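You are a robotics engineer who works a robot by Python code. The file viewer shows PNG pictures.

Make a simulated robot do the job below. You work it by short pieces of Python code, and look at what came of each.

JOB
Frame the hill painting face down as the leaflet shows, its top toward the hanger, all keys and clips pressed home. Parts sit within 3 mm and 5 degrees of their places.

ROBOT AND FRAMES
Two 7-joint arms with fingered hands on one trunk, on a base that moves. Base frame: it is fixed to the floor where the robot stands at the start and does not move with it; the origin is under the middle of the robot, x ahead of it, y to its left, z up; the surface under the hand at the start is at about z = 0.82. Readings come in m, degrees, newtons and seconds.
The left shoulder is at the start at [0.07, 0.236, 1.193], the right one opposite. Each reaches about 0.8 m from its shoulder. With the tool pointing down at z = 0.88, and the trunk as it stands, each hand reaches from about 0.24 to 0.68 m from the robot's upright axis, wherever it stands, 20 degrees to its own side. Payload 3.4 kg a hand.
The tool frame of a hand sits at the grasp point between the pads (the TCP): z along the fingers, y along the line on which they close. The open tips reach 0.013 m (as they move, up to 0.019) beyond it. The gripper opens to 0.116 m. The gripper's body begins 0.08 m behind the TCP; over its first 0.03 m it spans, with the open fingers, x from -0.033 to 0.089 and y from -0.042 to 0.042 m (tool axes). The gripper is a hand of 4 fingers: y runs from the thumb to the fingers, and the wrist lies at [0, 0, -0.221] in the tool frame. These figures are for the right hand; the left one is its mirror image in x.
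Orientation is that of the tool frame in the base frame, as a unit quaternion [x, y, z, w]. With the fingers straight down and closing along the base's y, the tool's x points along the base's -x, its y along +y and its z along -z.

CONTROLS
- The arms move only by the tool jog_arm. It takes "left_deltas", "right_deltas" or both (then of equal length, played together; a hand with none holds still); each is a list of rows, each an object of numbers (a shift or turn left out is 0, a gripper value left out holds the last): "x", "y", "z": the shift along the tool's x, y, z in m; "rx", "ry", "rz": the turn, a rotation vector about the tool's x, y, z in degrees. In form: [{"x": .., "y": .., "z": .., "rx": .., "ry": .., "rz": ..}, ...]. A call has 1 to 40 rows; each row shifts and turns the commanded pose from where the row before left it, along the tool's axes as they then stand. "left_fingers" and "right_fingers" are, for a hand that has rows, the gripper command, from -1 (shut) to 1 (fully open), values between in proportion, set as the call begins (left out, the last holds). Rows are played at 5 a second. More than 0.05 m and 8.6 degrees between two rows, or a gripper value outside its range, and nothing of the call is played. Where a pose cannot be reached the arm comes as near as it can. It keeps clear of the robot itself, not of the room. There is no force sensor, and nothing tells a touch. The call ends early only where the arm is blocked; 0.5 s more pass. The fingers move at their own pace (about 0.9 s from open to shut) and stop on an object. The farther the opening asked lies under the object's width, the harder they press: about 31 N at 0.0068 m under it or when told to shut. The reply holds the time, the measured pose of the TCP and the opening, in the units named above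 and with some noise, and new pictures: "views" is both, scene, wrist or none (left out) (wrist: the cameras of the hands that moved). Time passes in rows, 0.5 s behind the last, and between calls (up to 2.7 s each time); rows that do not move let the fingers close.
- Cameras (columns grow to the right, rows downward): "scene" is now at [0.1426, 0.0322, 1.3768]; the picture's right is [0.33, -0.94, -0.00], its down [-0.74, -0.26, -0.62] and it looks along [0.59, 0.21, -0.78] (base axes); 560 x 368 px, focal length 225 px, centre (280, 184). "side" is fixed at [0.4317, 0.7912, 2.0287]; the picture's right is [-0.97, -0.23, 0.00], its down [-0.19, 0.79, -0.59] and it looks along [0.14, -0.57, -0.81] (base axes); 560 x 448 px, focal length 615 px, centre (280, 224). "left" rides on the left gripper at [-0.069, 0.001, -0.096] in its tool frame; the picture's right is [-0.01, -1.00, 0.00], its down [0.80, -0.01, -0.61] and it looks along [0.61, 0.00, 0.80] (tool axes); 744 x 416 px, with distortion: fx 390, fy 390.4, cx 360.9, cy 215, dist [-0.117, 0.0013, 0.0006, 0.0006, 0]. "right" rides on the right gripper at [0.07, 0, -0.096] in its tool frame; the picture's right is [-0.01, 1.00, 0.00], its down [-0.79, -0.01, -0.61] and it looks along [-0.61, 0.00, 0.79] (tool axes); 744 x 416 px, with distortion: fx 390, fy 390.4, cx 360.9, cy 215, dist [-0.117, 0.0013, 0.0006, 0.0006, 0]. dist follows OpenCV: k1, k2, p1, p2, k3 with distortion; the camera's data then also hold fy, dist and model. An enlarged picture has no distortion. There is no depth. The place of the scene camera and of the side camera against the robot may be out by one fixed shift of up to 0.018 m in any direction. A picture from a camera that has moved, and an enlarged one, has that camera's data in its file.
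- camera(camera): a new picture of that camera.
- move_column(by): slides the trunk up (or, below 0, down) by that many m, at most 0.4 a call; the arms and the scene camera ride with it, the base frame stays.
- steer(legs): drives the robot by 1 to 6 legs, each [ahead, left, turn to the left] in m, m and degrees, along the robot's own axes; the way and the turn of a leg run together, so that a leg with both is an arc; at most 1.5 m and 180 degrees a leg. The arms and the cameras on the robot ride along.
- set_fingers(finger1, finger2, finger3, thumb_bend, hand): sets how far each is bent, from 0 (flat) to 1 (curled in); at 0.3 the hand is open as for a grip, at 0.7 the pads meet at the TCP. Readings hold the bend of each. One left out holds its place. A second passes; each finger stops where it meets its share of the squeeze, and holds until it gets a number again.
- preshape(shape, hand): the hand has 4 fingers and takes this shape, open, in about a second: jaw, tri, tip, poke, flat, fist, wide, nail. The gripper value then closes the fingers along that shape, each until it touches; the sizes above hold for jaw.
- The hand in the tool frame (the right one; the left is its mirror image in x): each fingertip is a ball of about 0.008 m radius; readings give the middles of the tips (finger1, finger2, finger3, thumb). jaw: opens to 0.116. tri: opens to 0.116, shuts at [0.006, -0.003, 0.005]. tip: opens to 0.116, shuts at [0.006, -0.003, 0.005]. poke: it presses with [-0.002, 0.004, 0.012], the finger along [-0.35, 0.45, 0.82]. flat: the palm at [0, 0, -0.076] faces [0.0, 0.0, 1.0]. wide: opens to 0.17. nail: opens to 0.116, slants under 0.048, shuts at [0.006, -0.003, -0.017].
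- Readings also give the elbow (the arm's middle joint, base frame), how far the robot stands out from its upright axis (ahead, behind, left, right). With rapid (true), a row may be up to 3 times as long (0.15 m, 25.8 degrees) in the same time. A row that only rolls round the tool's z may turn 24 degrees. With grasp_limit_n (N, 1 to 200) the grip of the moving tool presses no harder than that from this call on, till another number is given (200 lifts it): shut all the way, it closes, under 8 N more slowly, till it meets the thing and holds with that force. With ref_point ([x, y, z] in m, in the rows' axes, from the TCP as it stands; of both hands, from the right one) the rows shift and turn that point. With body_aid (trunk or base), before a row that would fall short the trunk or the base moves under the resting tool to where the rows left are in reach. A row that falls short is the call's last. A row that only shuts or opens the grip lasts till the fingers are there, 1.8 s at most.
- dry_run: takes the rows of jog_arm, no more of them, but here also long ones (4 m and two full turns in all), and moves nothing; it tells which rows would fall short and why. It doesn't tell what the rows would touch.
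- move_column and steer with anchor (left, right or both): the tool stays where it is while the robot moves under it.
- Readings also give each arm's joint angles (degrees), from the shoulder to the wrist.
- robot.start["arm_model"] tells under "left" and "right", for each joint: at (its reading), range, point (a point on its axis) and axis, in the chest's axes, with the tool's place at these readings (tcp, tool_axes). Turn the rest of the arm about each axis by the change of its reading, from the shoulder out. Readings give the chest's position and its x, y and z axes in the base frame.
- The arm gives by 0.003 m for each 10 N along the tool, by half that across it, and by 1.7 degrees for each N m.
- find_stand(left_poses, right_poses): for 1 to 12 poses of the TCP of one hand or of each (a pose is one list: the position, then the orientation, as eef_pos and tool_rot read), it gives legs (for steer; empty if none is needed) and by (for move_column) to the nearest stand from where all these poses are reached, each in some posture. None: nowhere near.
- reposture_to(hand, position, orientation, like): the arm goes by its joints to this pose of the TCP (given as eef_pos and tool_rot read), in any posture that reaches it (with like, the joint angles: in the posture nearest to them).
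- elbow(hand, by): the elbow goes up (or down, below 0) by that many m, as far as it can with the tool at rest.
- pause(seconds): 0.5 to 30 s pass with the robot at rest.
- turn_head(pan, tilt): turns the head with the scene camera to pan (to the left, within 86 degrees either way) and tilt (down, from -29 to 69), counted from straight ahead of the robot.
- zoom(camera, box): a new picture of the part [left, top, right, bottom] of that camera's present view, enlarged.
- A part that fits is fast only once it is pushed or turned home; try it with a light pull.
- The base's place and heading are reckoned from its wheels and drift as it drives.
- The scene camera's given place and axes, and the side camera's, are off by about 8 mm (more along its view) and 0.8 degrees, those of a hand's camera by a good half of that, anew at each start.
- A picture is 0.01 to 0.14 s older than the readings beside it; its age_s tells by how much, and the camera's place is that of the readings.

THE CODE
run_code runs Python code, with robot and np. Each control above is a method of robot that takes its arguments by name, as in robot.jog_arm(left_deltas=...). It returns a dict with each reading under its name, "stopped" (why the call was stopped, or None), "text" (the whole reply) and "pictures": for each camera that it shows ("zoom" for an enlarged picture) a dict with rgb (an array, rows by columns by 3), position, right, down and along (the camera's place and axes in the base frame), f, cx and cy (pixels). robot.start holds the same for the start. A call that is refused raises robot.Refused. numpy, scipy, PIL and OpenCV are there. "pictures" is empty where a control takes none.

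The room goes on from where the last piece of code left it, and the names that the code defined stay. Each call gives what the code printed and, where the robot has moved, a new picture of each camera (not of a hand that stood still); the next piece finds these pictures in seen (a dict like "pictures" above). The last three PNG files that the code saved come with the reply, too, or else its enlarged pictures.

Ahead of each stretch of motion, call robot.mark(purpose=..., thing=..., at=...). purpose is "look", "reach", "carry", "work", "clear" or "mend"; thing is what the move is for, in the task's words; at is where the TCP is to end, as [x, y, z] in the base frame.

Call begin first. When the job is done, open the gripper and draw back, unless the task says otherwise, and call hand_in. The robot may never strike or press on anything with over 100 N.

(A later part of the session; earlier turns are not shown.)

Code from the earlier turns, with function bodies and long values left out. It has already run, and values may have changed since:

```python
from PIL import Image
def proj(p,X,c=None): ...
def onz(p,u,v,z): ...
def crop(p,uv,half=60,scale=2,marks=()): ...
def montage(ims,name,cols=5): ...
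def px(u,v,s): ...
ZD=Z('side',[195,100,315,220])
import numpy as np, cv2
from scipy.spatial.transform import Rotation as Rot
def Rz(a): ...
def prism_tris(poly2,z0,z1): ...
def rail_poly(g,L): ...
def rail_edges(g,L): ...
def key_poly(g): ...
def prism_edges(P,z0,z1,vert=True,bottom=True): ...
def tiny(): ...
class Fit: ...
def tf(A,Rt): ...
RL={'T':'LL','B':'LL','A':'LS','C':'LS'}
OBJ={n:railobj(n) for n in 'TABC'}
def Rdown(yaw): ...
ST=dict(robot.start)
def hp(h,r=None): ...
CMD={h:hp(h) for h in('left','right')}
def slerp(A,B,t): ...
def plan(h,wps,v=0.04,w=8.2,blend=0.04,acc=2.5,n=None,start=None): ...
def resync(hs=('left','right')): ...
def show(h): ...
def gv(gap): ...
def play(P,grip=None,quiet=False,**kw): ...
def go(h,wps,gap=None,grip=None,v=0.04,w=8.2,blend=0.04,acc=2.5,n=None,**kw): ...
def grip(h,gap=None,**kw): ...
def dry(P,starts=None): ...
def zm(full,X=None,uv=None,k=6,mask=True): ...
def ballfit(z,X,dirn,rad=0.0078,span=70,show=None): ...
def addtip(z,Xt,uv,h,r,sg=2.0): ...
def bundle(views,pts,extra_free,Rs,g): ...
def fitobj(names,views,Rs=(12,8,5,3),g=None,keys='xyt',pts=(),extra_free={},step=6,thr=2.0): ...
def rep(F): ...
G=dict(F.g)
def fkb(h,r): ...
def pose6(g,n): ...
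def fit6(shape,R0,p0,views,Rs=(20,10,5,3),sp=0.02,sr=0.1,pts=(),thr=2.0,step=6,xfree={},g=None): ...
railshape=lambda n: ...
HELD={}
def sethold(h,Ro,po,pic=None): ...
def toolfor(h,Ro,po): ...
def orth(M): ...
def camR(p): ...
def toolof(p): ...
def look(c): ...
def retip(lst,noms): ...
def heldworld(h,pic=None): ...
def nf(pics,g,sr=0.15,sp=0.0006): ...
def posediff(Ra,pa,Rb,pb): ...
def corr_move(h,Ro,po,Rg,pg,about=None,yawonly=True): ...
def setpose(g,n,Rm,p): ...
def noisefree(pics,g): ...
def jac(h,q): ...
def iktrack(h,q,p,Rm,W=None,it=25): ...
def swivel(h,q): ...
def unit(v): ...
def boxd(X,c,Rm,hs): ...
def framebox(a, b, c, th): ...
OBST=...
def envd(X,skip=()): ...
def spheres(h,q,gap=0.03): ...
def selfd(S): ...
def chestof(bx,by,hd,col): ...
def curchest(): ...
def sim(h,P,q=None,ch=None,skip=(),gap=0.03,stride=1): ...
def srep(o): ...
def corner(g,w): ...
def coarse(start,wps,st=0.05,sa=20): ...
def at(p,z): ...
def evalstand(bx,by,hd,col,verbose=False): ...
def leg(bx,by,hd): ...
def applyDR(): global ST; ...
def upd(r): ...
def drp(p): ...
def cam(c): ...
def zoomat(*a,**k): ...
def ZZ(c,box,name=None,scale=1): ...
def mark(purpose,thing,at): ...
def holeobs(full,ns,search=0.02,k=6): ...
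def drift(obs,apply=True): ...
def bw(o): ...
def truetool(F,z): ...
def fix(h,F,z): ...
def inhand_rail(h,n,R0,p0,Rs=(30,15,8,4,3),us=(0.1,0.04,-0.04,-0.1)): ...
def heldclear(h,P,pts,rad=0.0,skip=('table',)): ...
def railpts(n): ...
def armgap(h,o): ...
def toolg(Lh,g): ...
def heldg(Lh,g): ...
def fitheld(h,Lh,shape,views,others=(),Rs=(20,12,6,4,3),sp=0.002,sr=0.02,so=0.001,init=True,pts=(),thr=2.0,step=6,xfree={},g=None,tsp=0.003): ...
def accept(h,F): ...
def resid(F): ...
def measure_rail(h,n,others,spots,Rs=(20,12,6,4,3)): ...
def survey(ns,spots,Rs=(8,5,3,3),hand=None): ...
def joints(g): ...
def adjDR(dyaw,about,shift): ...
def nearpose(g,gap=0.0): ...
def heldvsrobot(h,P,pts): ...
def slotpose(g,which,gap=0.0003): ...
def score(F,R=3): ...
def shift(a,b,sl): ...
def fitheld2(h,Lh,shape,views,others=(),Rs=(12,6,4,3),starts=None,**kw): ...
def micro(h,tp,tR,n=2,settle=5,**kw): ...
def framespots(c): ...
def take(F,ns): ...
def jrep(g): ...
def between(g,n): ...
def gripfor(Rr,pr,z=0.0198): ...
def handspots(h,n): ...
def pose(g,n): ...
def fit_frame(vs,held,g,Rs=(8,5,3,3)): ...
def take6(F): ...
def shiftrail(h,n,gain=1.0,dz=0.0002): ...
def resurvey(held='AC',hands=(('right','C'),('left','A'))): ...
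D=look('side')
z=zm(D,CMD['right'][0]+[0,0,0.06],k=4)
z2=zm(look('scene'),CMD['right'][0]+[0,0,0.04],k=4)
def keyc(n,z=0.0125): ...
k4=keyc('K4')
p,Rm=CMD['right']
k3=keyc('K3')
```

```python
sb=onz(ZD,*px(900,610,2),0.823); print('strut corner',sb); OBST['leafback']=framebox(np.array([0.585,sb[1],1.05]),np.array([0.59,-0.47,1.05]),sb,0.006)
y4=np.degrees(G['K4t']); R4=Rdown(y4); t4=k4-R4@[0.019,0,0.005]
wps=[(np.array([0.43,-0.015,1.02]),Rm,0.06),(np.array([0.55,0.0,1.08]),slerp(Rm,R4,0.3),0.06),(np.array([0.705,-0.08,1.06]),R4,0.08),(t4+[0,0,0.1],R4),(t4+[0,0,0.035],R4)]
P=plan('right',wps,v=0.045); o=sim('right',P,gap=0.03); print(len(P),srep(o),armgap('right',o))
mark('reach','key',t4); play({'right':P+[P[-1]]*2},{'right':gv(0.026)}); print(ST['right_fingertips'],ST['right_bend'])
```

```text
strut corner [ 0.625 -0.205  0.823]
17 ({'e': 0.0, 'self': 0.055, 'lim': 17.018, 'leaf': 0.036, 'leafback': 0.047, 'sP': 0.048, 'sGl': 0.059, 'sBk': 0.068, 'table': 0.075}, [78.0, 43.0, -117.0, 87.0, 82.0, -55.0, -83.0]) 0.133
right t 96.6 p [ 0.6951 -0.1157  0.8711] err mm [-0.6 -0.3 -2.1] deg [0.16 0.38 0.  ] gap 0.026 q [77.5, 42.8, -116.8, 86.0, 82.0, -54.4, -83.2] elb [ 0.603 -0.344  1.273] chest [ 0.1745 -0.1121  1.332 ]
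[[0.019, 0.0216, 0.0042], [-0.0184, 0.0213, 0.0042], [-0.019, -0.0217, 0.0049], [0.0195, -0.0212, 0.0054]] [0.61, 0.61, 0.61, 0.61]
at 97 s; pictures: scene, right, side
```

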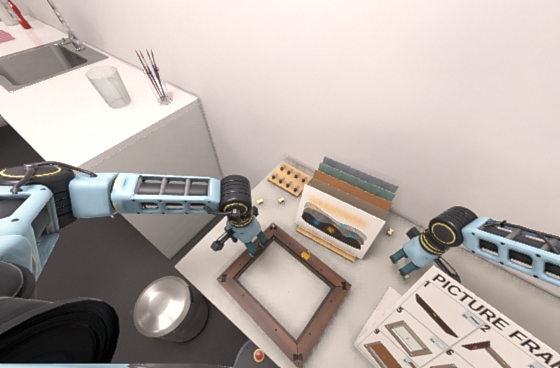

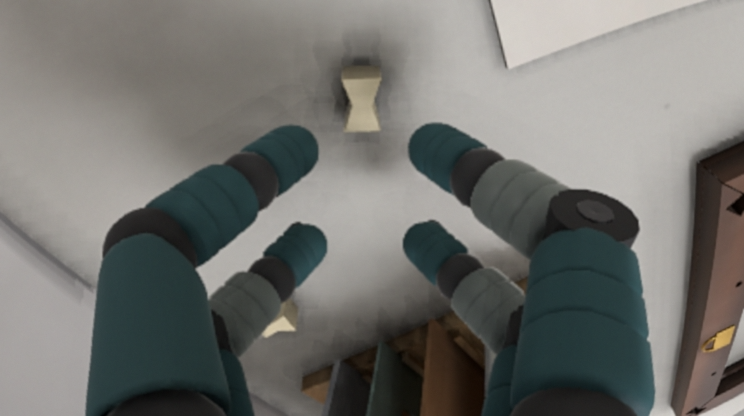

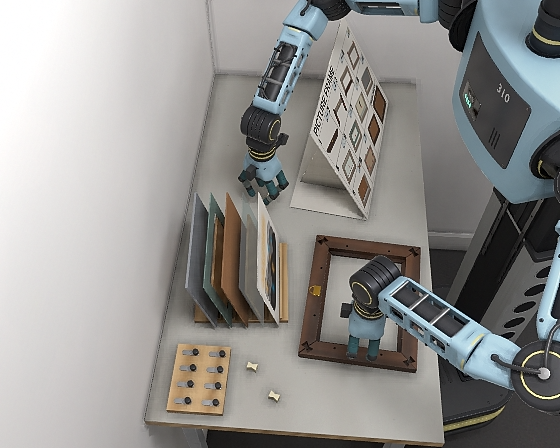

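```python
def locate(h,items,Rs=(40,20,10,5,3),k=4,sr=0.15,step=6):
    Lh=look(h); vs=[(zm(Lh,np.array(X),k=k),ns) for X,ns in items]; best=None
    for p,Rm in(CMD[h],hp(h)):
        g=dict(G); xf=nf([Lh],g,sr,0.003); pri={}
        for i in range(3):
            g[f"n{Lh['pid']}_{i+3}"]=(p-Lh['tcp'])[i]; pri[f"n{Lh['pid']}_{i+3}"]=((CMD[h][0]+hp(h)[0]+Lh['tcp'])/3-Lh['tcp'])[i]
            pri[f"n{Lh['pid']}_{i}"]=Rot.from_matrix(hp(h)[1]@Lh['Rt'].T).as_rotvec()[i]*0.5
        F=Fit(g,xf,OBJ,vs,prior=pri); F.run(Rs,step=step); F.sc=score(F); F.vs=vs
        if best is None or F.sc>best.sc: best=F
    return best
def pinchpose(n,h,yaw=None,z=0.0125,tilt=None):
    Rm=Rdown(np.degrees(G[n+'t']) if yaw is None else yaw)
    if tilt is not None: Rm=tilt@Rm
    return keyc(n,z)-Rm@[0.019 if h=='right' else -0.019,0,0.0045],Rm
F=locate('right',[(keyc('K4',0.008),['K4'])]); print(resid(F)); fix('right',F,F.vs[0][0])
t4,R4=pinchpose('K4','right'); P=plan('right',[(t4+[0,0,0.02],R4),(t4,R4)],v=0.012,blend=0.008); play({'right':P+[P[-1]]*4})
F=locate('right',[(keyc('K4',0.008),['K4'])]); print(resid(F)); fix('right',F,F.vs[0][0]); print('off',(CMD['right'][1].T@(t4-CMD['right'][0])*1000).round(2)); F.draw(*F.vs[0],1).save('a.png')
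```

```text
[('ri', 'K4', 195, 0.48)]
true-cmd [0.18 0.6  0.27] [ 0.18  0.51 -0.01] true-reading [0.8  0.9  2.34] [ 0.03  0.12 -0.01]
right t 98.7 p [ 0.6954 -0.1144  0.8363] err mm [-0.3  1.  -1.4] deg [ 0.19 -0.28  0.  ] gap 0.026 q [72.8, 39.5, -116.9, 80.4, 80.2, -50.7, -83.4] elb [ 0.602 -0.334  1.252] chest [ 0.1745 -0.112   1.332 ]
[('ri', 'K4', 251, 0.34)]
true-cmd [-1.39  1.65  0.25] [ 0.27 -0.25  0.11] true-reading [-1.06  0.64  1.63] [0.08 0.04 0.1 ]
off [ 1.01 -1.9   0.25]
at 99 s; pictures: scene, right, side, t.png, a.png
```

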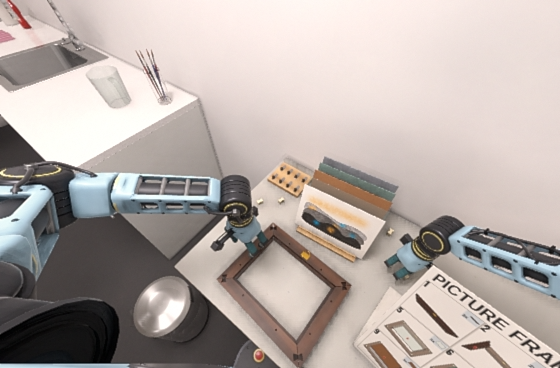

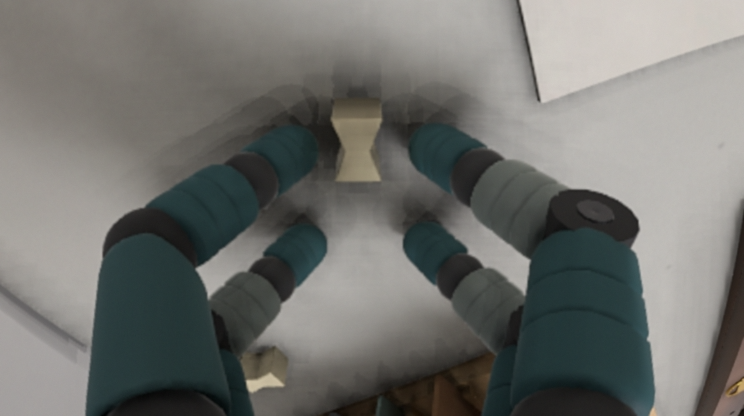

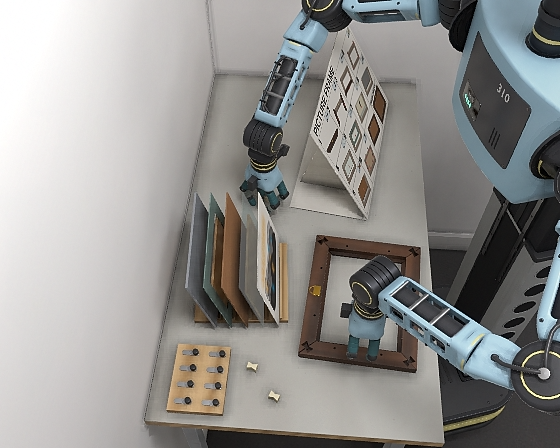

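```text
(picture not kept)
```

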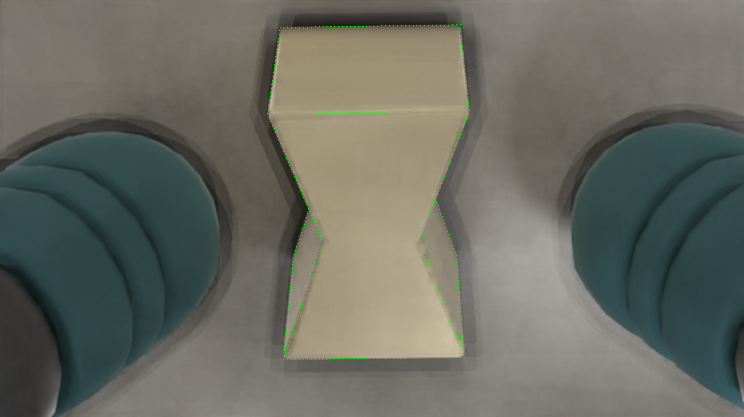

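```python
play({'right':[CMD['right']]},{'right':-1.},grasp_limit_n=8); print(ST['right_fingertips'],ST['right_bend'])
keyshape=(lambda g:prism_edges(key_poly(g),0,g['kH']),lambda g:prism_tris(key_poly(g),0,g['kH']))
def inhand(h,shape,Rh,ph,Xs,Rs=(40,20,10,5,3),sp=0.003,sr=0.08,k=4,xfree={},Lh=None,thr=2.0):
    Lh=Lh or look(h); R0,p0=Lh['Rt']@Rh,Lh['tcp']+Lh['Rt']@ph; vs=[zm(Lh,tf(np.array(X),(R0,p0)),k=k) for X in Xs]
    F,(Ro,po)=fit6(shape,R0,p0,vs,Rs,sp=sp,sr=sr,xfree=xfree,thr=thr); sethold(h,Ro,po,Lh); F.vs=vs; return F
RH0=Rdown(0).T
def hrep(h): print('held p',(HELD[h][1]*1000).round(2),'rot',np.degrees(Rot.from_matrix(HELD[h][0]@RH0.T).as_rotvec()).round(2))
F=inhand('right',keyshape,RH0,np.array([0.019,0,0.017]),[[0,0,0.008]]); print(resid(F)); hrep('right'); F.draw(F.vs[0],['H'],1).save('a.png')
```

```text
right t 100.1 p [ 0.6956 -0.1145  0.8362] err mm [ 1.3 -0.7 -1.7] deg [-0.08 -0.04 -0.1 ] gap 0.0016 q [72.8, 39.5, -116.9, 80.4, 80.3, -50.7, -83.4] elb [ 0.602 -0.334  1.252] chest [ 0.1746 -0.112   1.332 ]
[[0.019, 0.0109, 0.004], [-0.0181, 0.0054, 0.0033], [-0.019, -0.0057, 0.0042], [0.0193, -0.0089, 0.0047]] [0.68, 0.71, 0.71, 0.69]
[('ri', 'H', 181, 0.22)]
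held p [19.38  0.56 17.08] rot [-2.06  0.29 -0.5 ]
at 100 s; pictures: scene, right, side, t.png, a.png
```

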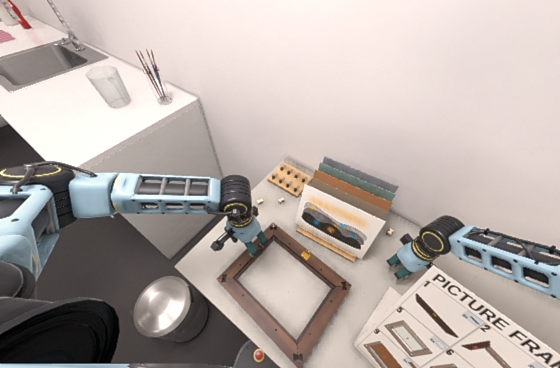

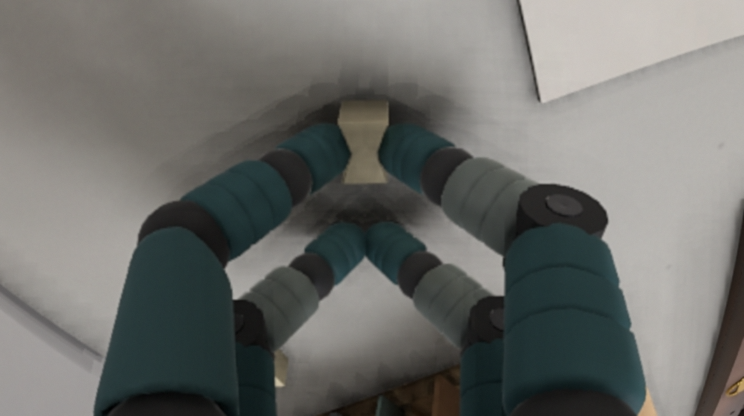

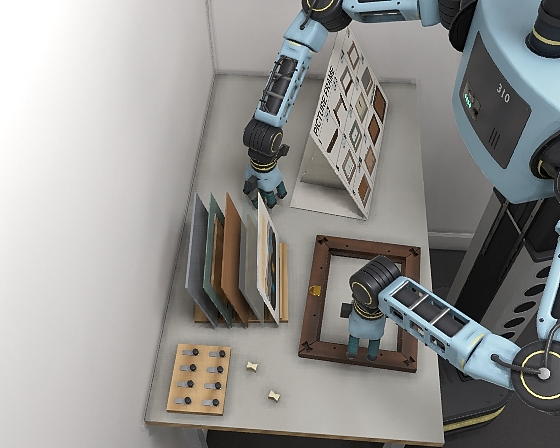

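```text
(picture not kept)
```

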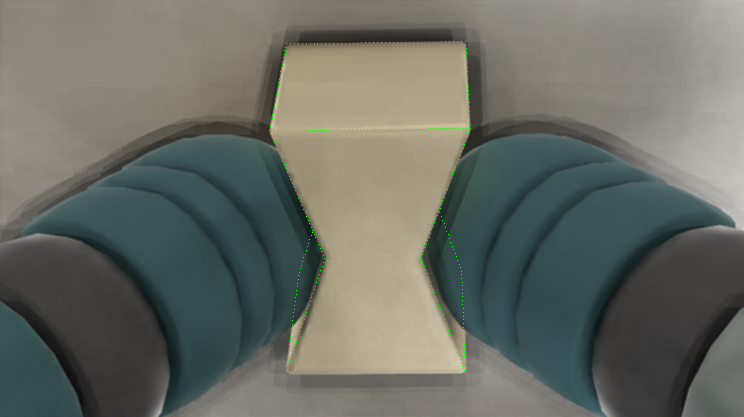

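```python
def keygoal(w,yawnear,dz=0.0,g=None):
    J=joints(g or G)[w]; a=np.degrees(J['ax']); a=a+180*round((yawnear-a)/180); return Rz(np.radians(a)),J['c']+[0,0,dz]
Rk,pk=keygoal('FR',49,0.03); tp,tR=toolfor('right',Rk,pk); p,Rm=CMD['right']
wr=[(p+[0,0,0.08],Rm,0.04),(np.array([0.70,-0.08,1.05]),Rm,0.08),(np.array([0.58,-0.01,1.06]),tR,0.06),(tp+[0,0,0.08],tR,0.06),(tp,tR)]
PR=plan('right',wr,v=0.045); o=sim('right',PR,gap=0.01); print(len(PR),srep(o)); qR=o['Q'][-1]
resync(['left']); t1,R1_=pinchpose('K1','left'); p,Rm=CMD['left']
PL=plan('left',[(t1+[0,0,0.07],R1_),(t1,R1_)]); c,C=curchest()
for dz in(0,-0.05,-0.1):
    ch=(c+[0,0,dz],C); q,_=iktrack('left',ST['left_joint angles'],C.T@(p-ch[0]),C.T@Rm)
    o=sim('left',PL,q,ch); print(dz,'K1',srep(o)); t2,R2=pinchpose('K2','left'); o=sim('left',plan('left',[(t2+[0,0,0.07],R2),(t2,R2)]),q,ch); print('   K2',srep(o))
    R3=Rot.from_rotvec([np.radians(20),0,0]).as_matrix()@Rdown(-90); t3=k3-R3@[0.019,0,0.005]
    P3=plan('right',[(np.array([0.55,-0.0,1.06]),tR,0.06),(np.array([0.74,-0.09,1.06]),R3,0.08),(t3+[0,-0.04,0.1],R3),(t3,R3)],start=PR[-1]); o=sim('right',P3,qR,ch); print('   K3',srep(o))
    o=sim('right',plan('right',[(tp+[0,0,0.05],tR),(corner(G,'NR')+[0,0,0.06],Rdown(-41)),(corner(G,'NR')+[0.014,-0.012,0.017],Rdown(-41))],start=PR[-1]),qR,ch); print('   NR',srep(o))
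tiny()
```

```text
14 ({'e': 0.0, 'lim': 27.768, 'leaf': 0.034, 'leafback': 0.042, 'sP': 0.044, 'sGl': 0.057, 'sBk': 0.065, 'table': 0.049}, [79.0, 25.0, -119.0, 102.0, 70.0, -62.0, -27.0])
0 K1 ({'e': 0.0, 'lim': 29.994, 'sP': 0.068, 'sGl': 0.078, 'table': 0.04}, [58.0, 19.0, -81.0, 38.0, -108.0, 65.0, 70.0])
   K2 ({'e': 0.022, 'lim': 4.291, 'sP': 0.011, 'sGl': 0.014, 'sBk': 0.016, 'sM': 0.039, 'sFi': 0.067, 'table': 0.041}, [61.0, -4.0, -80.0, 6.0, -106.0, 63.0, 71.0])
   K3 ({'e': 0.0, 'lim': 28.186, 'leaf': 0.022, 'leafback': 0.076, 'sP': 0.049, 'sGl': 0.054, 'sBk': 0.033, 'sM': 0.016, 'sFi': 0.023, 'wall': 0.024, 'table': 0.025}, [64.0, 30.0, -103.0, 47.0, 111.0, -42.0, 33.0])
   NR ({'e': 0.0, 'self': -0.012, 'lim': 20.579, 'leaf': 0.031, 'leafback': 0.062, 'sP': 0.051, 'table': 0.059}, [54.0, 18.0, -118.0, 118.0, 40.0, -78.0, 93.0])
-0.05 K1 ({'e': 0.0, 'lim': 23.795, 'sP': 0.068, 'sGl': 0.078, 'table': 0.04}, [61.0, 27.0, -80.0, 53.0, -109.0, 72.0, 76.0])
   K2 ({'e': 0.0, 'lim': 22.721, 'sP': 0.011, 'sGl': 0.014, 'sBk': 0.014, 'sM': 0.03, 'sFi': 0.056, 'table': 0.04}, [64.0, 6.0, -78.0, 25.0, -109.0, 71.0, 79.0])
   K3 ({'e': 0.0, 'lim': 28.528, 'leaf': 0.022, 'leafback': 0.075, 'sP': 0.049, 'sGl': 0.054, 'sBk': 0.033, 'sM': 0.016, 'sFi': 0.023, 'wall': 0.024, 'table': 0.025}, [72.0, 37.0, -107.0, 61.0, 108.0, -43.0, 42.0])
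   NR ({'e': 0.0, 'self': -0.011, 'lim': 13.688, 'leaf': 0.012, 'leafback': 0.046, 'sP': 0.051, 'table': 0.059}, [64.0, 16.0, -118.0, 127.0, 48.0, -80.0, 99.0])
-0.1 K1 ({'e': 0.0, 'lim': 19.232, 'sP': 0.068, 'sGl': 0.078, 'table': 0.04}, [64.0, 32.0, -78.0, 62.0, -108.0, 78.0, 80.0])
   K2 ({'e': 0.0, 'lim': 19.48, 'sP': 0.011, 'sGl': 0.014, 'sBk': 0.014, 'sM': 0.03, 'sFi': 0.056, 'table': 0.04}, [67.0, 15.0, -78.0, 43.0, -109.0, 78.0, 87.0])
   K3 ({'e': 0.0, 'lim': 27.353, 'leaf': 0.022, 'leafback': 0.068, 'sP': 0.049, 'sGl': 0.054, 'sBk': 0.032, 'sM': 0.016, 'sFi': 0.023, 'wall': 0.024, 'table': 0.025}, [79.0, 42.0, -110.0, 70.0, 107.0, -46.0, 47.0])
   NR ({'e': 0.0, 'self': -0.01, 'lim': 8.394, 'leaf': 0.012, 'leafback': 0.047, 'sP': 0.051, 'table': 0.059}, [76.0, 13.0, -117.0, 134.0, 59.0, -79.0, 105.0])
at 100 s; pictures: t.png
```

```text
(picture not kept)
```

```python
PL=plan('left',[(t1+[-0.04,-0.02,0.075],R1_,0.05),(t1+[0,0,0.03],R1_)],n=len(PR))
mark('carry','key',tp); play({'right':PR+[PR[-1]]*3,'left':PL},{'left':gv(0.026)})
F=locate('left',[(keyc('K1',0.008),['K1']),(keyc('K2',0.008),['K2'])]); print(resid(F)); fix('left',F,F.vs[0][0])
```

```text
right t 104.1 p [ 0.5457 -0.0175  0.8855] err mm [ 0.1 -3.7 -1.9] deg [-0.12 -0.21 -0.01] gap 0.0011 q [78.9, 25.0, -119.7, 102.1, 68.8, -61.4, -26.3] elb [ 0.608 -0.264  1.27 ] chest [ 0.1755 -0.1102  1.3337]
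left t 104.1 p [0.5709 0.3514 0.8679] err mm [-1.3  1.1  0.2] deg [ 0.23 -0.03  0.11] gap 0.0256 q [59.2, 25.4, -79.8, 49.7, -109.6, 69.3, 75.2] elb [0.288 0.315 1.204] chest [ 0.1755 -0.1102  1.3337]
[('le', 'K1', 208, 0.54), ('le', 'K2', 37, 0.23)]
true-cmd [-1.76  1.62  1.54] [0.41 0.04 0.17] true-reading [-0.5   0.48  1.31] [0.18 0.06 0.06]
at 104 s; pictures: scene, right, left, side, t.png
```

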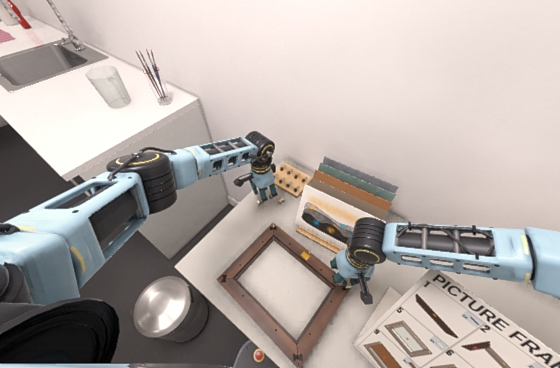

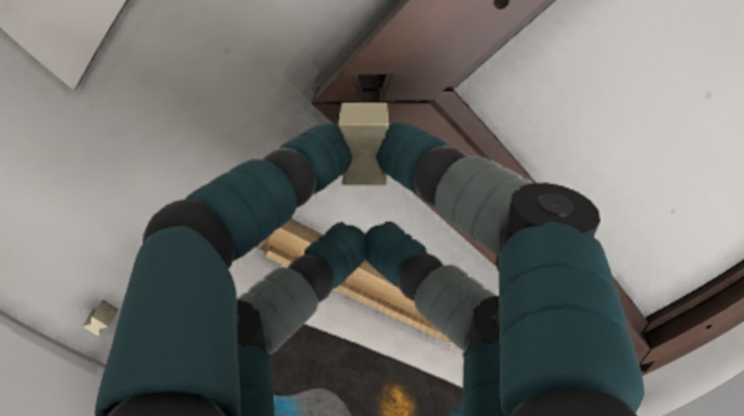

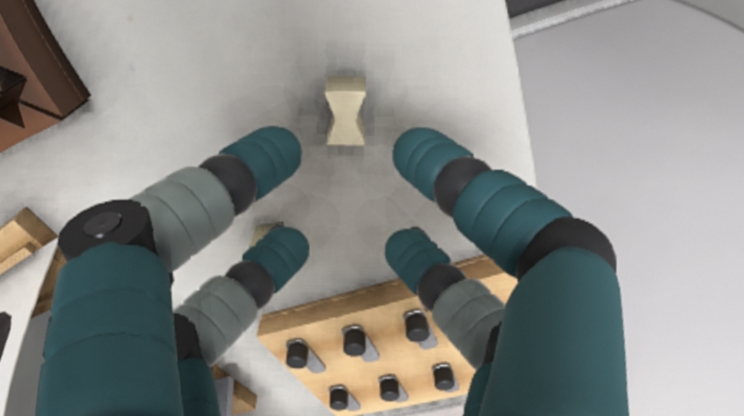

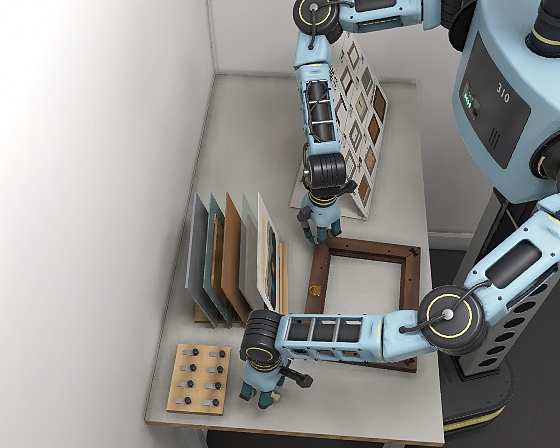

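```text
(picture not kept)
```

```python
def pickkey(h,n,tk,Rk):
    mark('reach','key',tk)
    P=plan(h,[(tk+[0,0,0.018],Rk),(tk,Rk)],v=0.012,blend=0.008); play({h:P+[P[-1]]*3})
    F=locate(h,[(keyc(n,0.008),[n])]); print(resid(F)); fix(h,F,F.vs[0][0]); off=CMD[h][1].T@(tk-CMD[h][0])*1000; print('off',off.round(2))
    if resid(F)[0][2]<120 or abs(off[0])>2.5 or abs(off[1])>3 or abs(off[2])>1.6: print('NOT CLOSING'); return None
    return pinchkey(h,n)
def pinchkey(h,n):
    t,Rt=CMD[h]; Ro,po=pose(G,n); Rh=Rt.T@Ro; ph=Rt.T@(po-t); c=ph+Rh@[0,0,0.0125]; ph=ph+np.array([0.019 if h=='right' else -0.019,0,c[2]])-c
    play({h:[CMD[h]]},{h:-1.},grasp_limit_n=8,quiet=True); print(ST[h+'_fingertips'])
    F=inhand(h,keyshape,Rh,ph,[[0,0,0.008]]); print(resid(F)); hrep(h); return F
F=pickkey('left','K1',t1,R1_)
```

```text
left t 106.0 p [0.5722 0.3491 0.8354] err mm [ 0.1 -1.2 -2.3] deg [-0.1   0.13 -0.34] gap 0.0256 q [57.4, 19.5, -79.8, 38.4, -108.9, 65.4, 69.7] elb [0.302 0.289 1.193] chest [ 0.1756 -0.1103  1.3337]
[('le', 'K1', 249, 0.38)]
true-cmd [-0.79  1.25  0.58] [ 0.02  0.22 -0.13] true-reading [-0.85  2.41  2.85] [0.12 0.09 0.21]
off [1.06 1.04 0.58]
[[-0.0187, 0.0116, 0.0049], [0.0186, 0.0071, 0.0042], [0.0187, -0.0064, 0.0041], [-0.0187, -0.0096, 0.005]]
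[('le', 'H', 147, 0.42)]
held p [-20.57   0.21  14.35] rot [ 1.77 -2.22 -0.63]
at 107 s; pictures: scene, left, side, t.png
```

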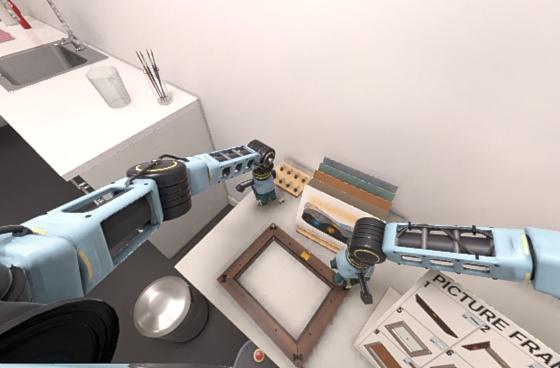

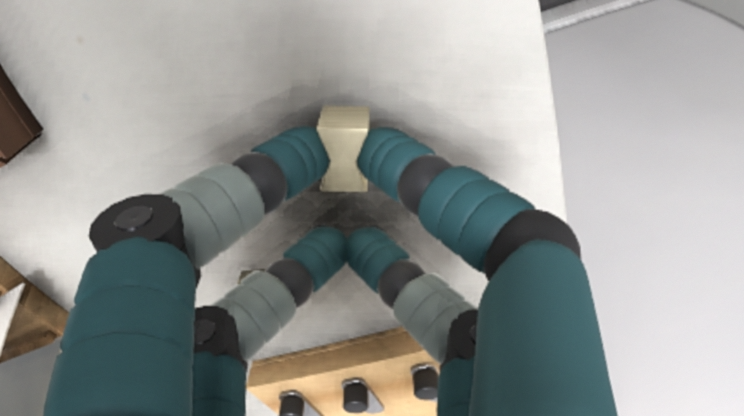

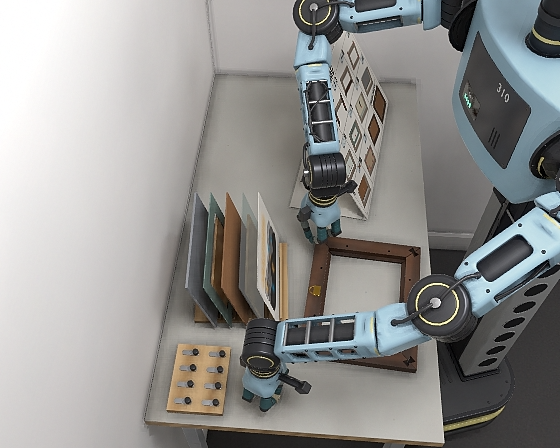

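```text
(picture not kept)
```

```python
im1=F.draw(F.vs[0],['H'],1)
F=inhand('left',keyshape,RH0,np.array([-0.019,0.0005,0.0172]),[[0,0,0.008]],Rs=(20,10,5,3),sp=[0.0002,0.003,0.003]); print(resid(F)); hrep('left'); montage([im1,F.draw(F.vs[0],['H'],1)],'a.png',2)
```

```text
[('le', 'H', 154, 0.49)]
held p [-18.34   0.38  16.92] rot [1.22 0.62 0.4 ]
at 107 s; pictures: t.png, a.png
```

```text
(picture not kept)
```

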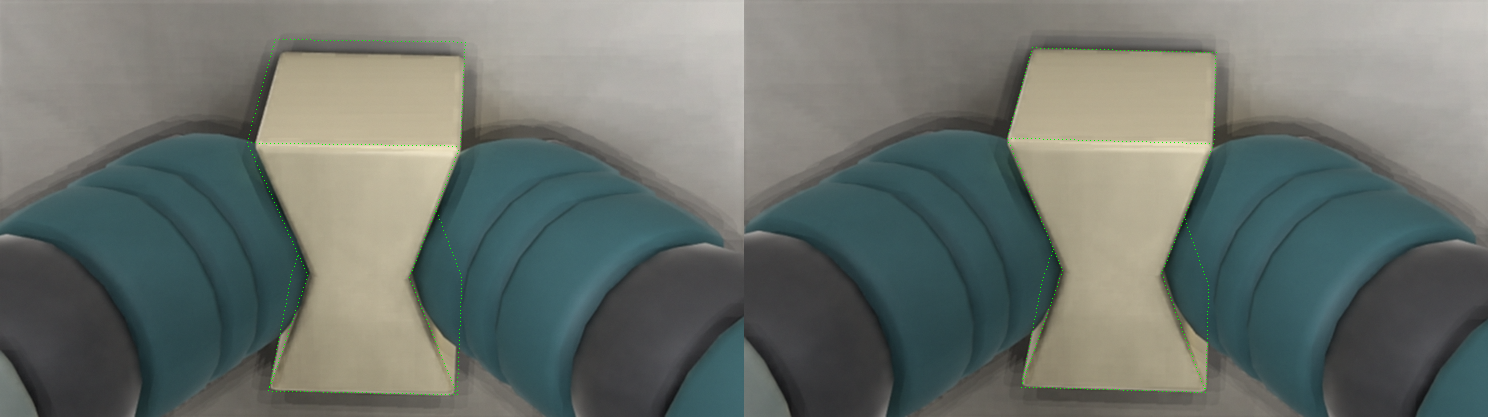

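```python
src=open('lib1.py').read().replace("G**0.6*","G**EXPO[0]*"); EXPO=[0.8]; open('lib1.py','w').write(src); exec(src)
JR=dict(FL=['T','A'],FR=['T','C'],NL=['A','B'],NR=['C','B'])
def slotedges(g,n):  # only the rail's top outline and the slot walls
    E=rail_edges(g,g[RL[n]]); P=rail_poly(g,g[RL[n]]); ex=[[[*P[i],g['H']],[*P[i],g['H']-0.012]] for i in(1,2,3,4,7,8,9,10)]
    return np.r_[E,np.array(ex)]
for n in 'TACB': OBJ[n]=((lambda n:lambda g:tf(slotedges(g,n),pose(g,n)))(n),OBJ[n][1])
def measure_key(h,w,Rs=(20,10,5,3),side=True):
    Lh=look(h); c=joints(G)[w]['c'] if w in joints(G) else corner(G,w); ns=JR[w]; Ro,po=heldworld(h,Lh)
    vs=[(zm(Lh,(c+po)/2+[0,0,0.002],k=4),['H']+ns),(zm(Lh,c,k=1.6),['H']+ns)]
    if side: vs.append((zm(look('side'),c),['H']+ns))
    F=fitheld2(h,Lh,keyshape,vs,ns,Rs,sp=[0.0004,0.001,0.0006],sr=0.03,so=0.0005); F.vs=vs
    Ro,po=heldg(Lh,F.g); J=joints(F.g)[w]; Rk,pk=keygoal(w,np.degrees(np.arctan2(Ro[1,0],Ro[0,0])),0,F.g)
    d=Rk.T@(po-pk)*1000; r=np.degrees(Rot.from_matrix(Rk.T@Ro).as_rotvec()); F.d=d; F.r=r; F.Rk=Rk; F.pk=pk
    print('key-slot along,across,height',d.round(2),'rot',r.round(1),'gap,slip',J['gap'],J['slip'],'res',[(x[1],x[2],x[3]) for x in resid(F)][:3]); return F
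def keytool(h,F,dz,yawoff=0.0):
    return toolfor(h,F.Rk@Rz(np.radians(yawoff)),F.pk+[0,0,dz])
Rk,pk=keygoal('FL',139,0.006); tp,tR=toolfor('left',Rk,pk); p,Rm=CMD['left']
P=plan('left',[(p+[0,0,0.05],Rm,0.03),(tp+[0,0,0.04],tR,0.03),(tp,tR)],v=0.03); o=sim('left',P,gap=0.01); print(len(P),srep(o),armgap('left',o))
mark('carry','key',tp); play({'left':P+[P[-1]]*4})
F=measure_key('left','FL'); montage([F.draw(p,ns,1) for p,ns in F.vs[:2]],'a.png',2)
```

```text
10 ({'e': 0.0, 'lim': 38.293, 'sP': 0.031, 'sGl': 0.052, 'sBk': 0.075, 'table': 0.046}, [56.0, 31.0, -87.0, 79.0, -116.0, 72.0, 75.0]) 0.118
left t 110.4 p [0.5283 0.2284 0.8617] err mm [ 1.4 -0.  -1.2] deg [-0.27 -0.12 -0.17] gap 0.0001 q [55.8, 30.2, -86.4, 78.3, -115.9, 71.8, 74.6] elb [0.264 0.323 1.197] chest [ 0.1753 -0.1105  1.3337]
key-slot along,across,height [-0.61 -0.38  4.44] rot [-0.1  0.4  0.4] gap,slip 1.9 -0.79 res [('H', 91, 0.23), ('T', 22, 0.3), ('A', 136, 0.39)]
at 110 s; pictures: scene, left, side, t.png, a.png
```

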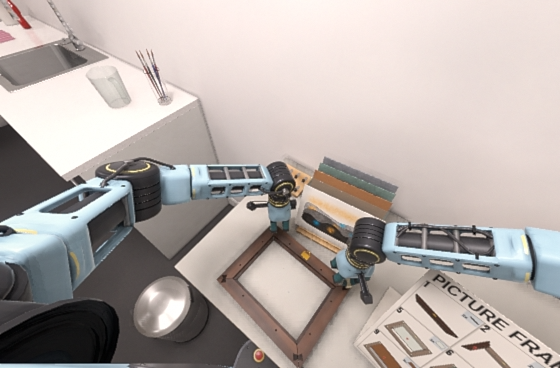

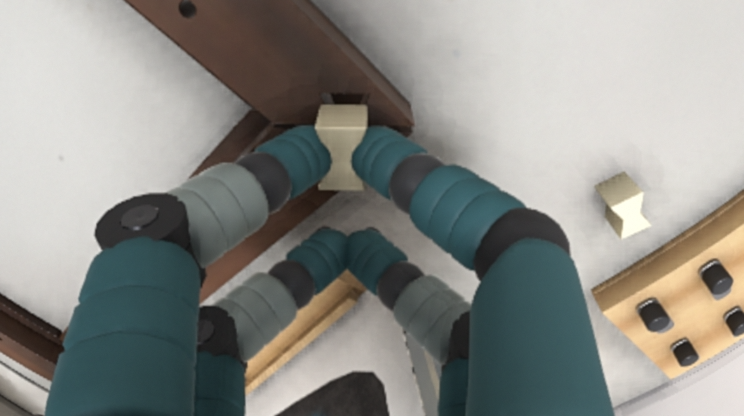

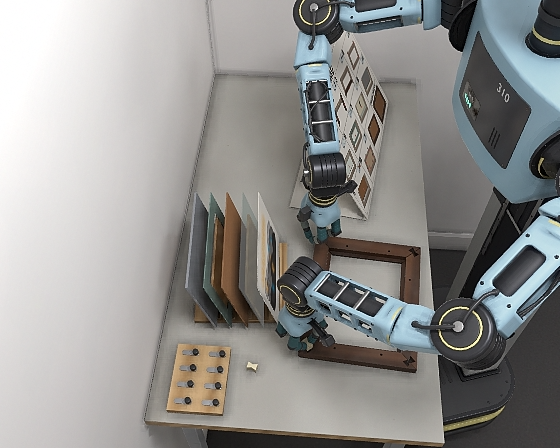

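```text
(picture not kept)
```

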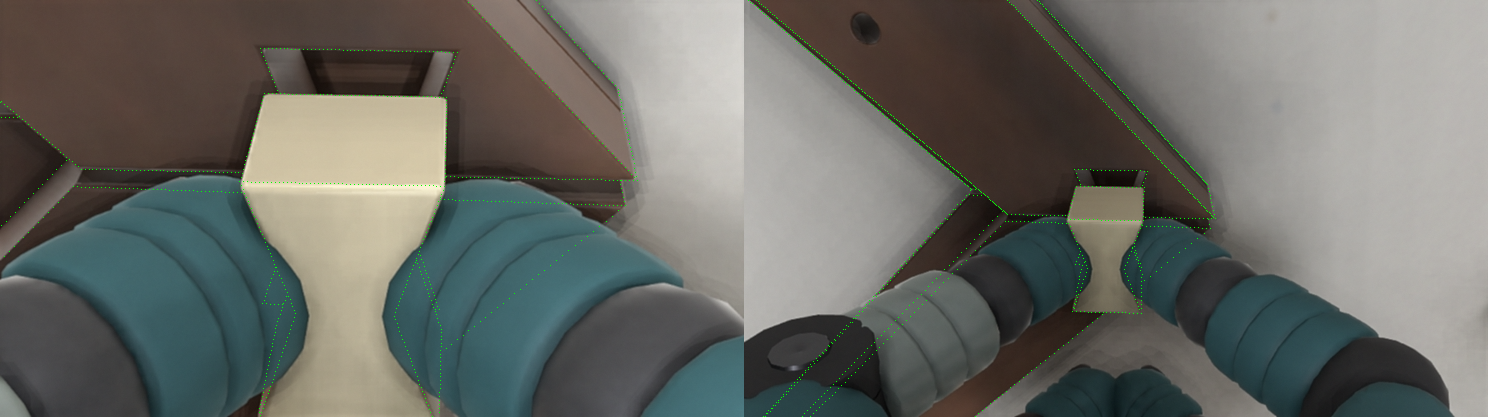

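```python
print(ST['left_fingertips'],ST['right_fingertips']); hrep('left'); Hs=HELD['left']; HELD['left']=pose6(F.g,'H'); hrep('left'); print(resid(F))
F2=inhand('left',keyshape,*HELD['left'],[[0,0,0.008]],Rs=(20,10,5,3)); hrep('left'); print(resid(F2))
F2=inhand('right',keyshape,*HELD['right'],[[0,0,0.008]],Rs=(20,10,5,3)); hrep('right'); print(resid(F2))
z=zm(look('scene'),heldworld('left')[1]+[0,0,0.01]); z2=zm(look('side'),heldworld('left')[1]+[0,0,0.01]); montage([crop(z,proj(z,heldworld('left')[1])[0],100,3),crop(z2,proj(z2,heldworld('left')[1])[0],100,3),F2.draw(F2.vs[0],['H'],0.8)],'a.png',3)
```

```text
[[-0.0187, 0.0116, 0.0049], [0.0184, 0.0059, 0.004], [0.0187, -0.0064, 0.0041], [-0.0188, -0.0089, 0.0051]] [[0.019, 0.0099, 0.0047], [-0.0196, 0.0068, 0.004], [-0.0192, -0.007, 0.0043], [0.0182, -0.0105, 0.0041]]
held p [-18.34   0.38  16.92] rot [1.22 0.62 0.4 ]
held p [-18.38   0.99  17.4 ] rot [0.96 0.87 0.15]
[('le', 'H', 91, 0.23), ('le', 'T', 22, 0.3), ('le', 'A', 136, 0.39), ('le', 'H', 44, 0.28), ('le', 'T', 43, 0.89), ('le', 'A', 139, 0.21), ('si', 'H', 21, 0.18), ('si', 'T', 17, 0.68), ('si', 'A', 76, 0.21)]
held p [-18.32   1.03  17.54] rot [0.87 0.78 0.27]
[('le', 'H', 133, 0.16)]
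held p [18.41  0.29 17.51] rot [-1.09  0.35  0.44]
[('ri', 'H', 146, 0.11)]
at 110 s; pictures: t.png, a.png
```

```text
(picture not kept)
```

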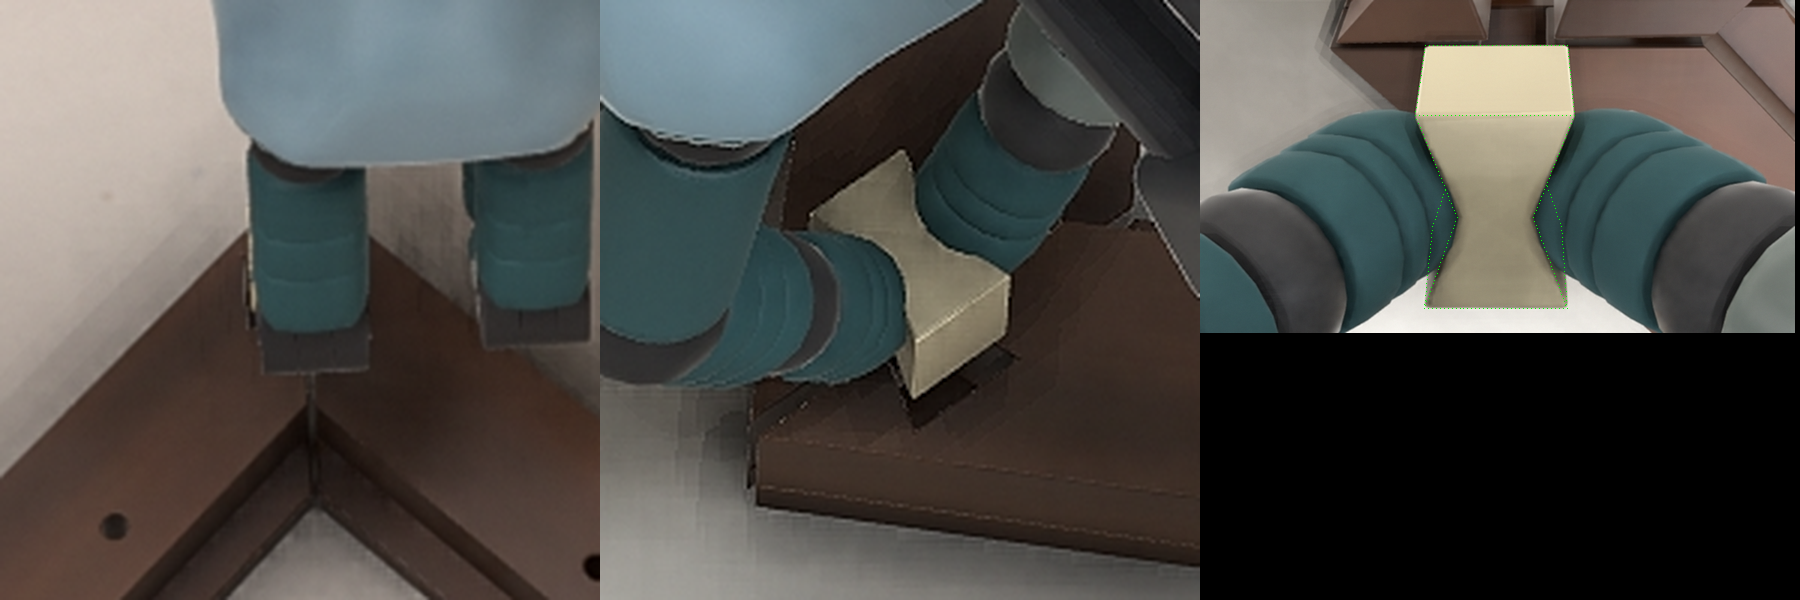

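```python
def keystep(h,F,dz,gain=1.0,along=0.0,across=0.0,yawoff=0.0,n=2,settle=6,rot=True):
    p,Rm=CMD[h]; d=np.array([(along-F.d[0])*gain,(across-F.d[1])*gain,dz-F.d[2]])/1000; r=np.radians(np.array([0,0,yawoff])-F.r)*(gain if rot else 0); r=np.where(abs(r)>np.radians(0.8),r,0)
    dR=Rot.from_rotvec(F.Rk@r).as_matrix(); ko=p+Rm@HELD[h][1]; q0=np.array(ST[h+'_joint angles']); z0=ST['chest position'][2]
    micro(h,ko+F.Rk@d+dR@(p-ko),dR@Rm,n,settle); print('  cmd',(d*1000).round(2),'dq',(np.array(ST[h+'_joint angles'])-q0).round(1),'trunk',round((ST['chest position'][2]-z0)*1000,1),'t',ST['time_s'])
accept('left',F); keystep('left',F,1.3); F=measure_key('left','FL',(12,6,3)); accept('left',F)
upd(robot.pause(seconds=1.0)); F=measure_key('left','FL',(12,6,3)); accept('left',F); tiny()
```

```text
true-cmd [ 1.02  0.23 -1.03] [ 0.13 -0.36  0.17] true-reading [-0.39  0.24  0.16] [ 0.41 -0.24  0.33]
step [-0.71  0.1  -3.14] 0.0
  cmd [ 0.61  0.38 -3.14] dq [-0.3  0.  -0.1  0.  -0.2 -0.4  0.1] trunk 0.0 t 112.1
key-slot along,across,height [0.04 1.19 1.13] rot [0.6 0.7 0.1] gap,slip 1.69 -0.59 res [('H', 98, 0.27), ('T', 14, 0.74), ('A', 99, 0.32)]
true-cmd [-0.86 -0.64  0.06] [-0.54  0.06 -0.16] true-reading [-0.37  0.81  0.58] [-0.13 -0.18  0.17]
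key-slot along,across,height [0.   1.32 1.09] rot [0.5 0.7 0.1] gap,slip 1.67 -0.39 res [('H', 99, 0.26), ('T', 14, 0.46), ('A', 99, 0.32)]
true-cmd [-0.05 -0.07 -0.01] [ 0.01 -0.03 -0.01] true-reading [-0.43  0.85  0.56] [-0.12 -0.21  0.16]
at 113 s; pictures: scene, left, side, t.png
```

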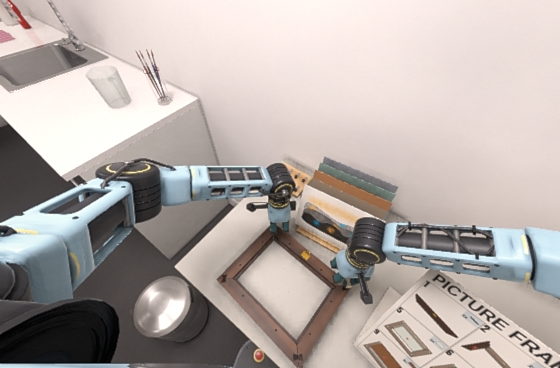

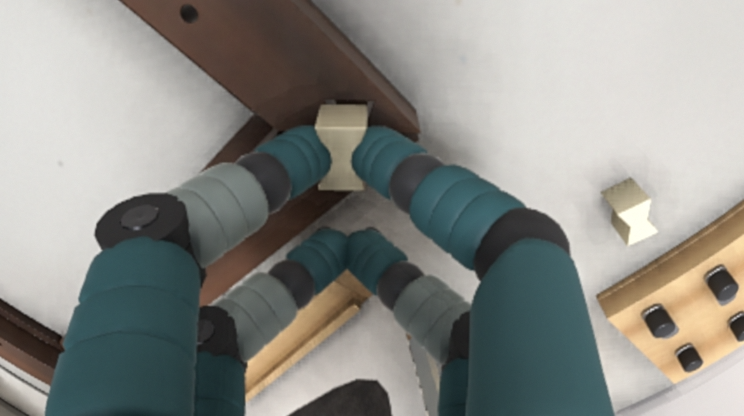

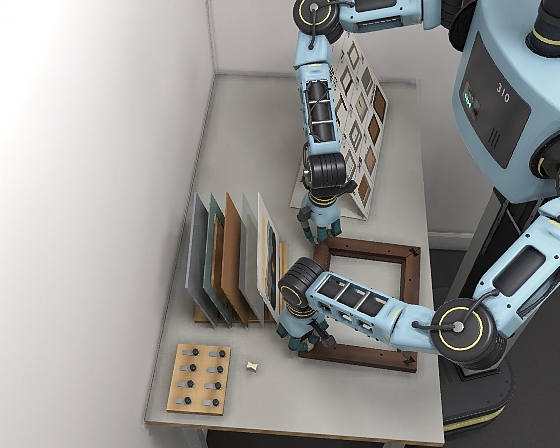

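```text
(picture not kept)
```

```python
keystep('left',F,1.0,gain=0.8,rot=False,n=1,settle=5); F=measure_key('left','FL',(12,6,3)); accept('left',F); tiny()
```

```text
step [ 0.68  0.8  -0.09] 0.0
  cmd [-0.   -1.05 -0.09] dq [ 0.  -0.2  0.  -0.5  0.  -0.1 -0.2] trunk 0.0 t 114.4
key-slot along,across,height [-0.31  0.29  0.29] rot [0.5 0.7 0.1] gap,slip 1.67 -0.35 res [('H', 94, 0.23), ('T', 12, 0.53), ('A', 91, 0.34)]
true-cmd [ 0.24 -0.23 -0.69] [ 0.02  0.   -0.  ] true-reading [-0.11  1.52  1.28] [-0.1  -0.21  0.16]
at 114 s; pictures: scene, side, t.png
```

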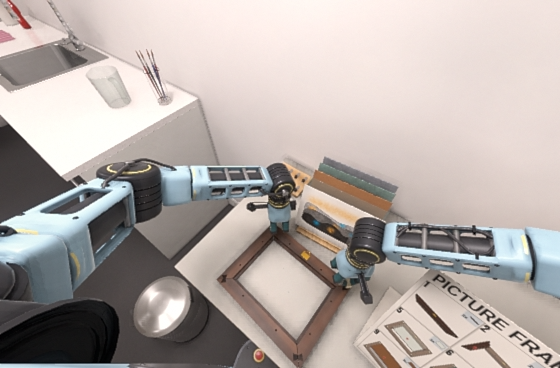

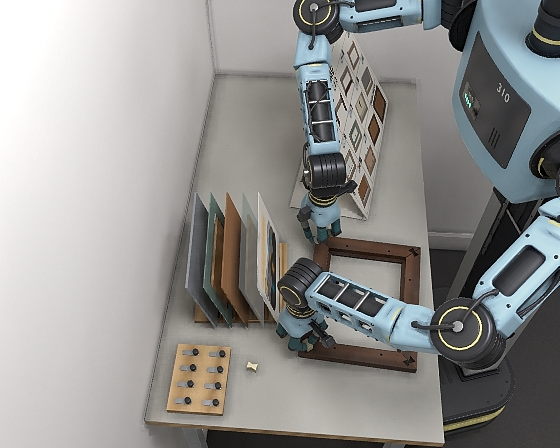

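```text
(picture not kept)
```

```python
mark('work','key',CMD['left'][0]-[0,0,0.004])
keystep('left',F,-1.8,gain=0.8,rot=False,n=3,settle=4); F=measure_key('left','FL',(20,10,6,3)); print(ST['left_fingertips']); print(pose6(F.g,'H')[1]*1000,posediff(CMD['left'][1],CMD['left'][0],*toolg(F.Lh,F.g)[::-1])); montage([F.draw(p,ns,1) for p,ns in F.vs[:1]]+[Image.fromarray(F.vs[2][0]['rgb'])],'a.png',2)
```

```text
step [-0.04  0.34 -2.09] 0.0
  cmd [ 0.25 -0.23 -2.09] dq [-0.1  0.2 -0.1  0.2 -0.1  0.   0.1] trunk 0.0 t 115.9
key-slot along,across,height [ 0.93  1.05 -0.14] rot [1.  1.1 0. ] gap,slip 1.63 -0.57 res [('H', 107, 0.31), ('T', 6, 0.24), ('A', 81, 0.47)]
[[-0.0187, 0.0116, 0.0049], [0.0184, 0.0059, 0.004], [0.0187, -0.0064, 0.0041], [-0.0188, -0.0089, 0.0051]]
[-18.3026   1.0518  17.542 ] (array([-1.23, -0.02,  1.74]), array([-0.63, -0.03, -0.14]))
at 116 s; pictures: scene, side, t.png, a.png
```

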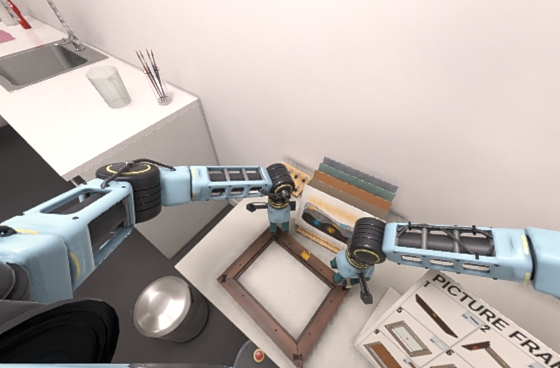

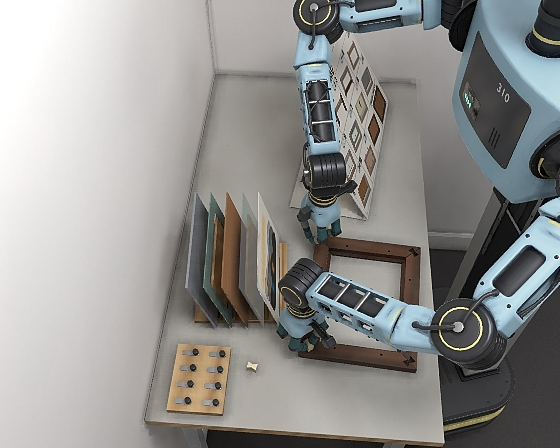

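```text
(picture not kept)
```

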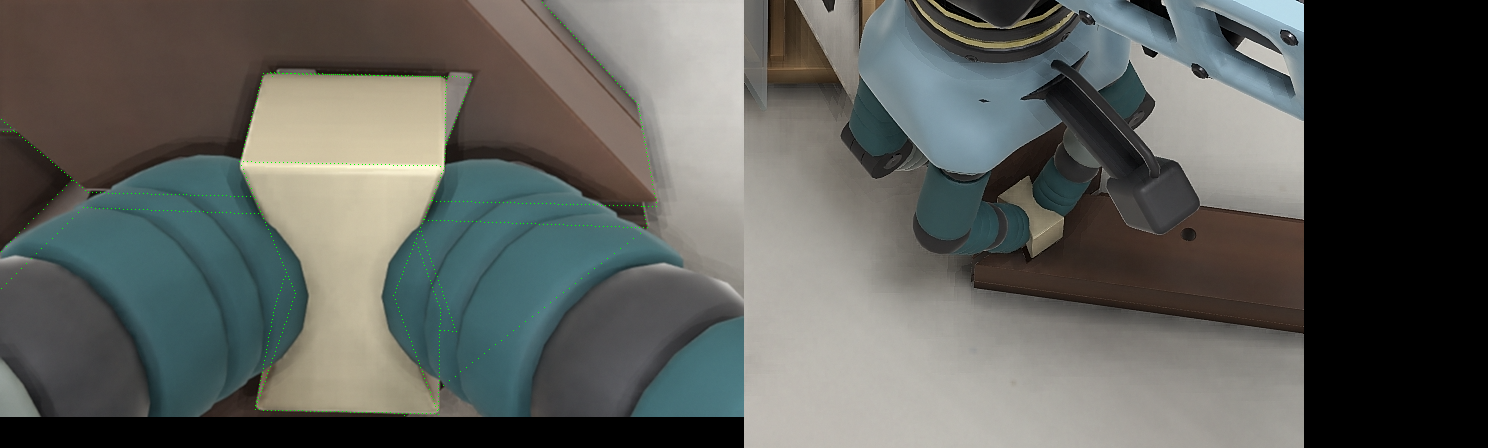

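```python
p,Rm=CMD['left']; Rk=F.Rk; w1=p+Rk@np.array([-0.0007,-0.0004,0.0005]); w2=p+Rk@np.array([-0.0008,-0.0013,0.0005])
P=[(p+(w1-p)*t,Rm) for t in(0.5,1)]+[(w1+(w2-w1)*t,Rm) for t in np.linspace(0,1,6)[1:]]; play({'left':P+[P[-1]]*4})
F=measure_key('left','FL',(20,10,6,3)); print(pose6(F.g,'H')[1]*1000,posediff(CMD['left'][1],CMD['left'][0],*toolg(F.Lh,F.g)[::-1])); montage([F.draw(p,ns,1) for p,ns in F.vs[:1]],'a.png',2)
```

```text
left t 118.2 p [0.5298 0.2272 0.8573] err mm [ 1.2 -2.2  0.9] deg [ 0.1   0.21 -0.16] gap 0.0001 q [55.5, 29.8, -86.4, 77.4, -116.0, 71.3, 74.2] elb [0.263 0.321 1.195] chest [ 0.1753 -0.1105  1.3337]
key-slot along,across,height [-1.61 -0.41  0.04] rot [0.5 0.6 0. ] gap,slip 0.28 0.44 res [('H', 93, 0.21), ('T', 31, 0.58), ('A', 93, 0.45)]
[-18.2816   1.0367  17.6068] (array([-0.28, -0.52,  1.33]), array([ 0.03,  0.12, -0.13]))
at 118 s; pictures: scene, side, t.png, a.png
```

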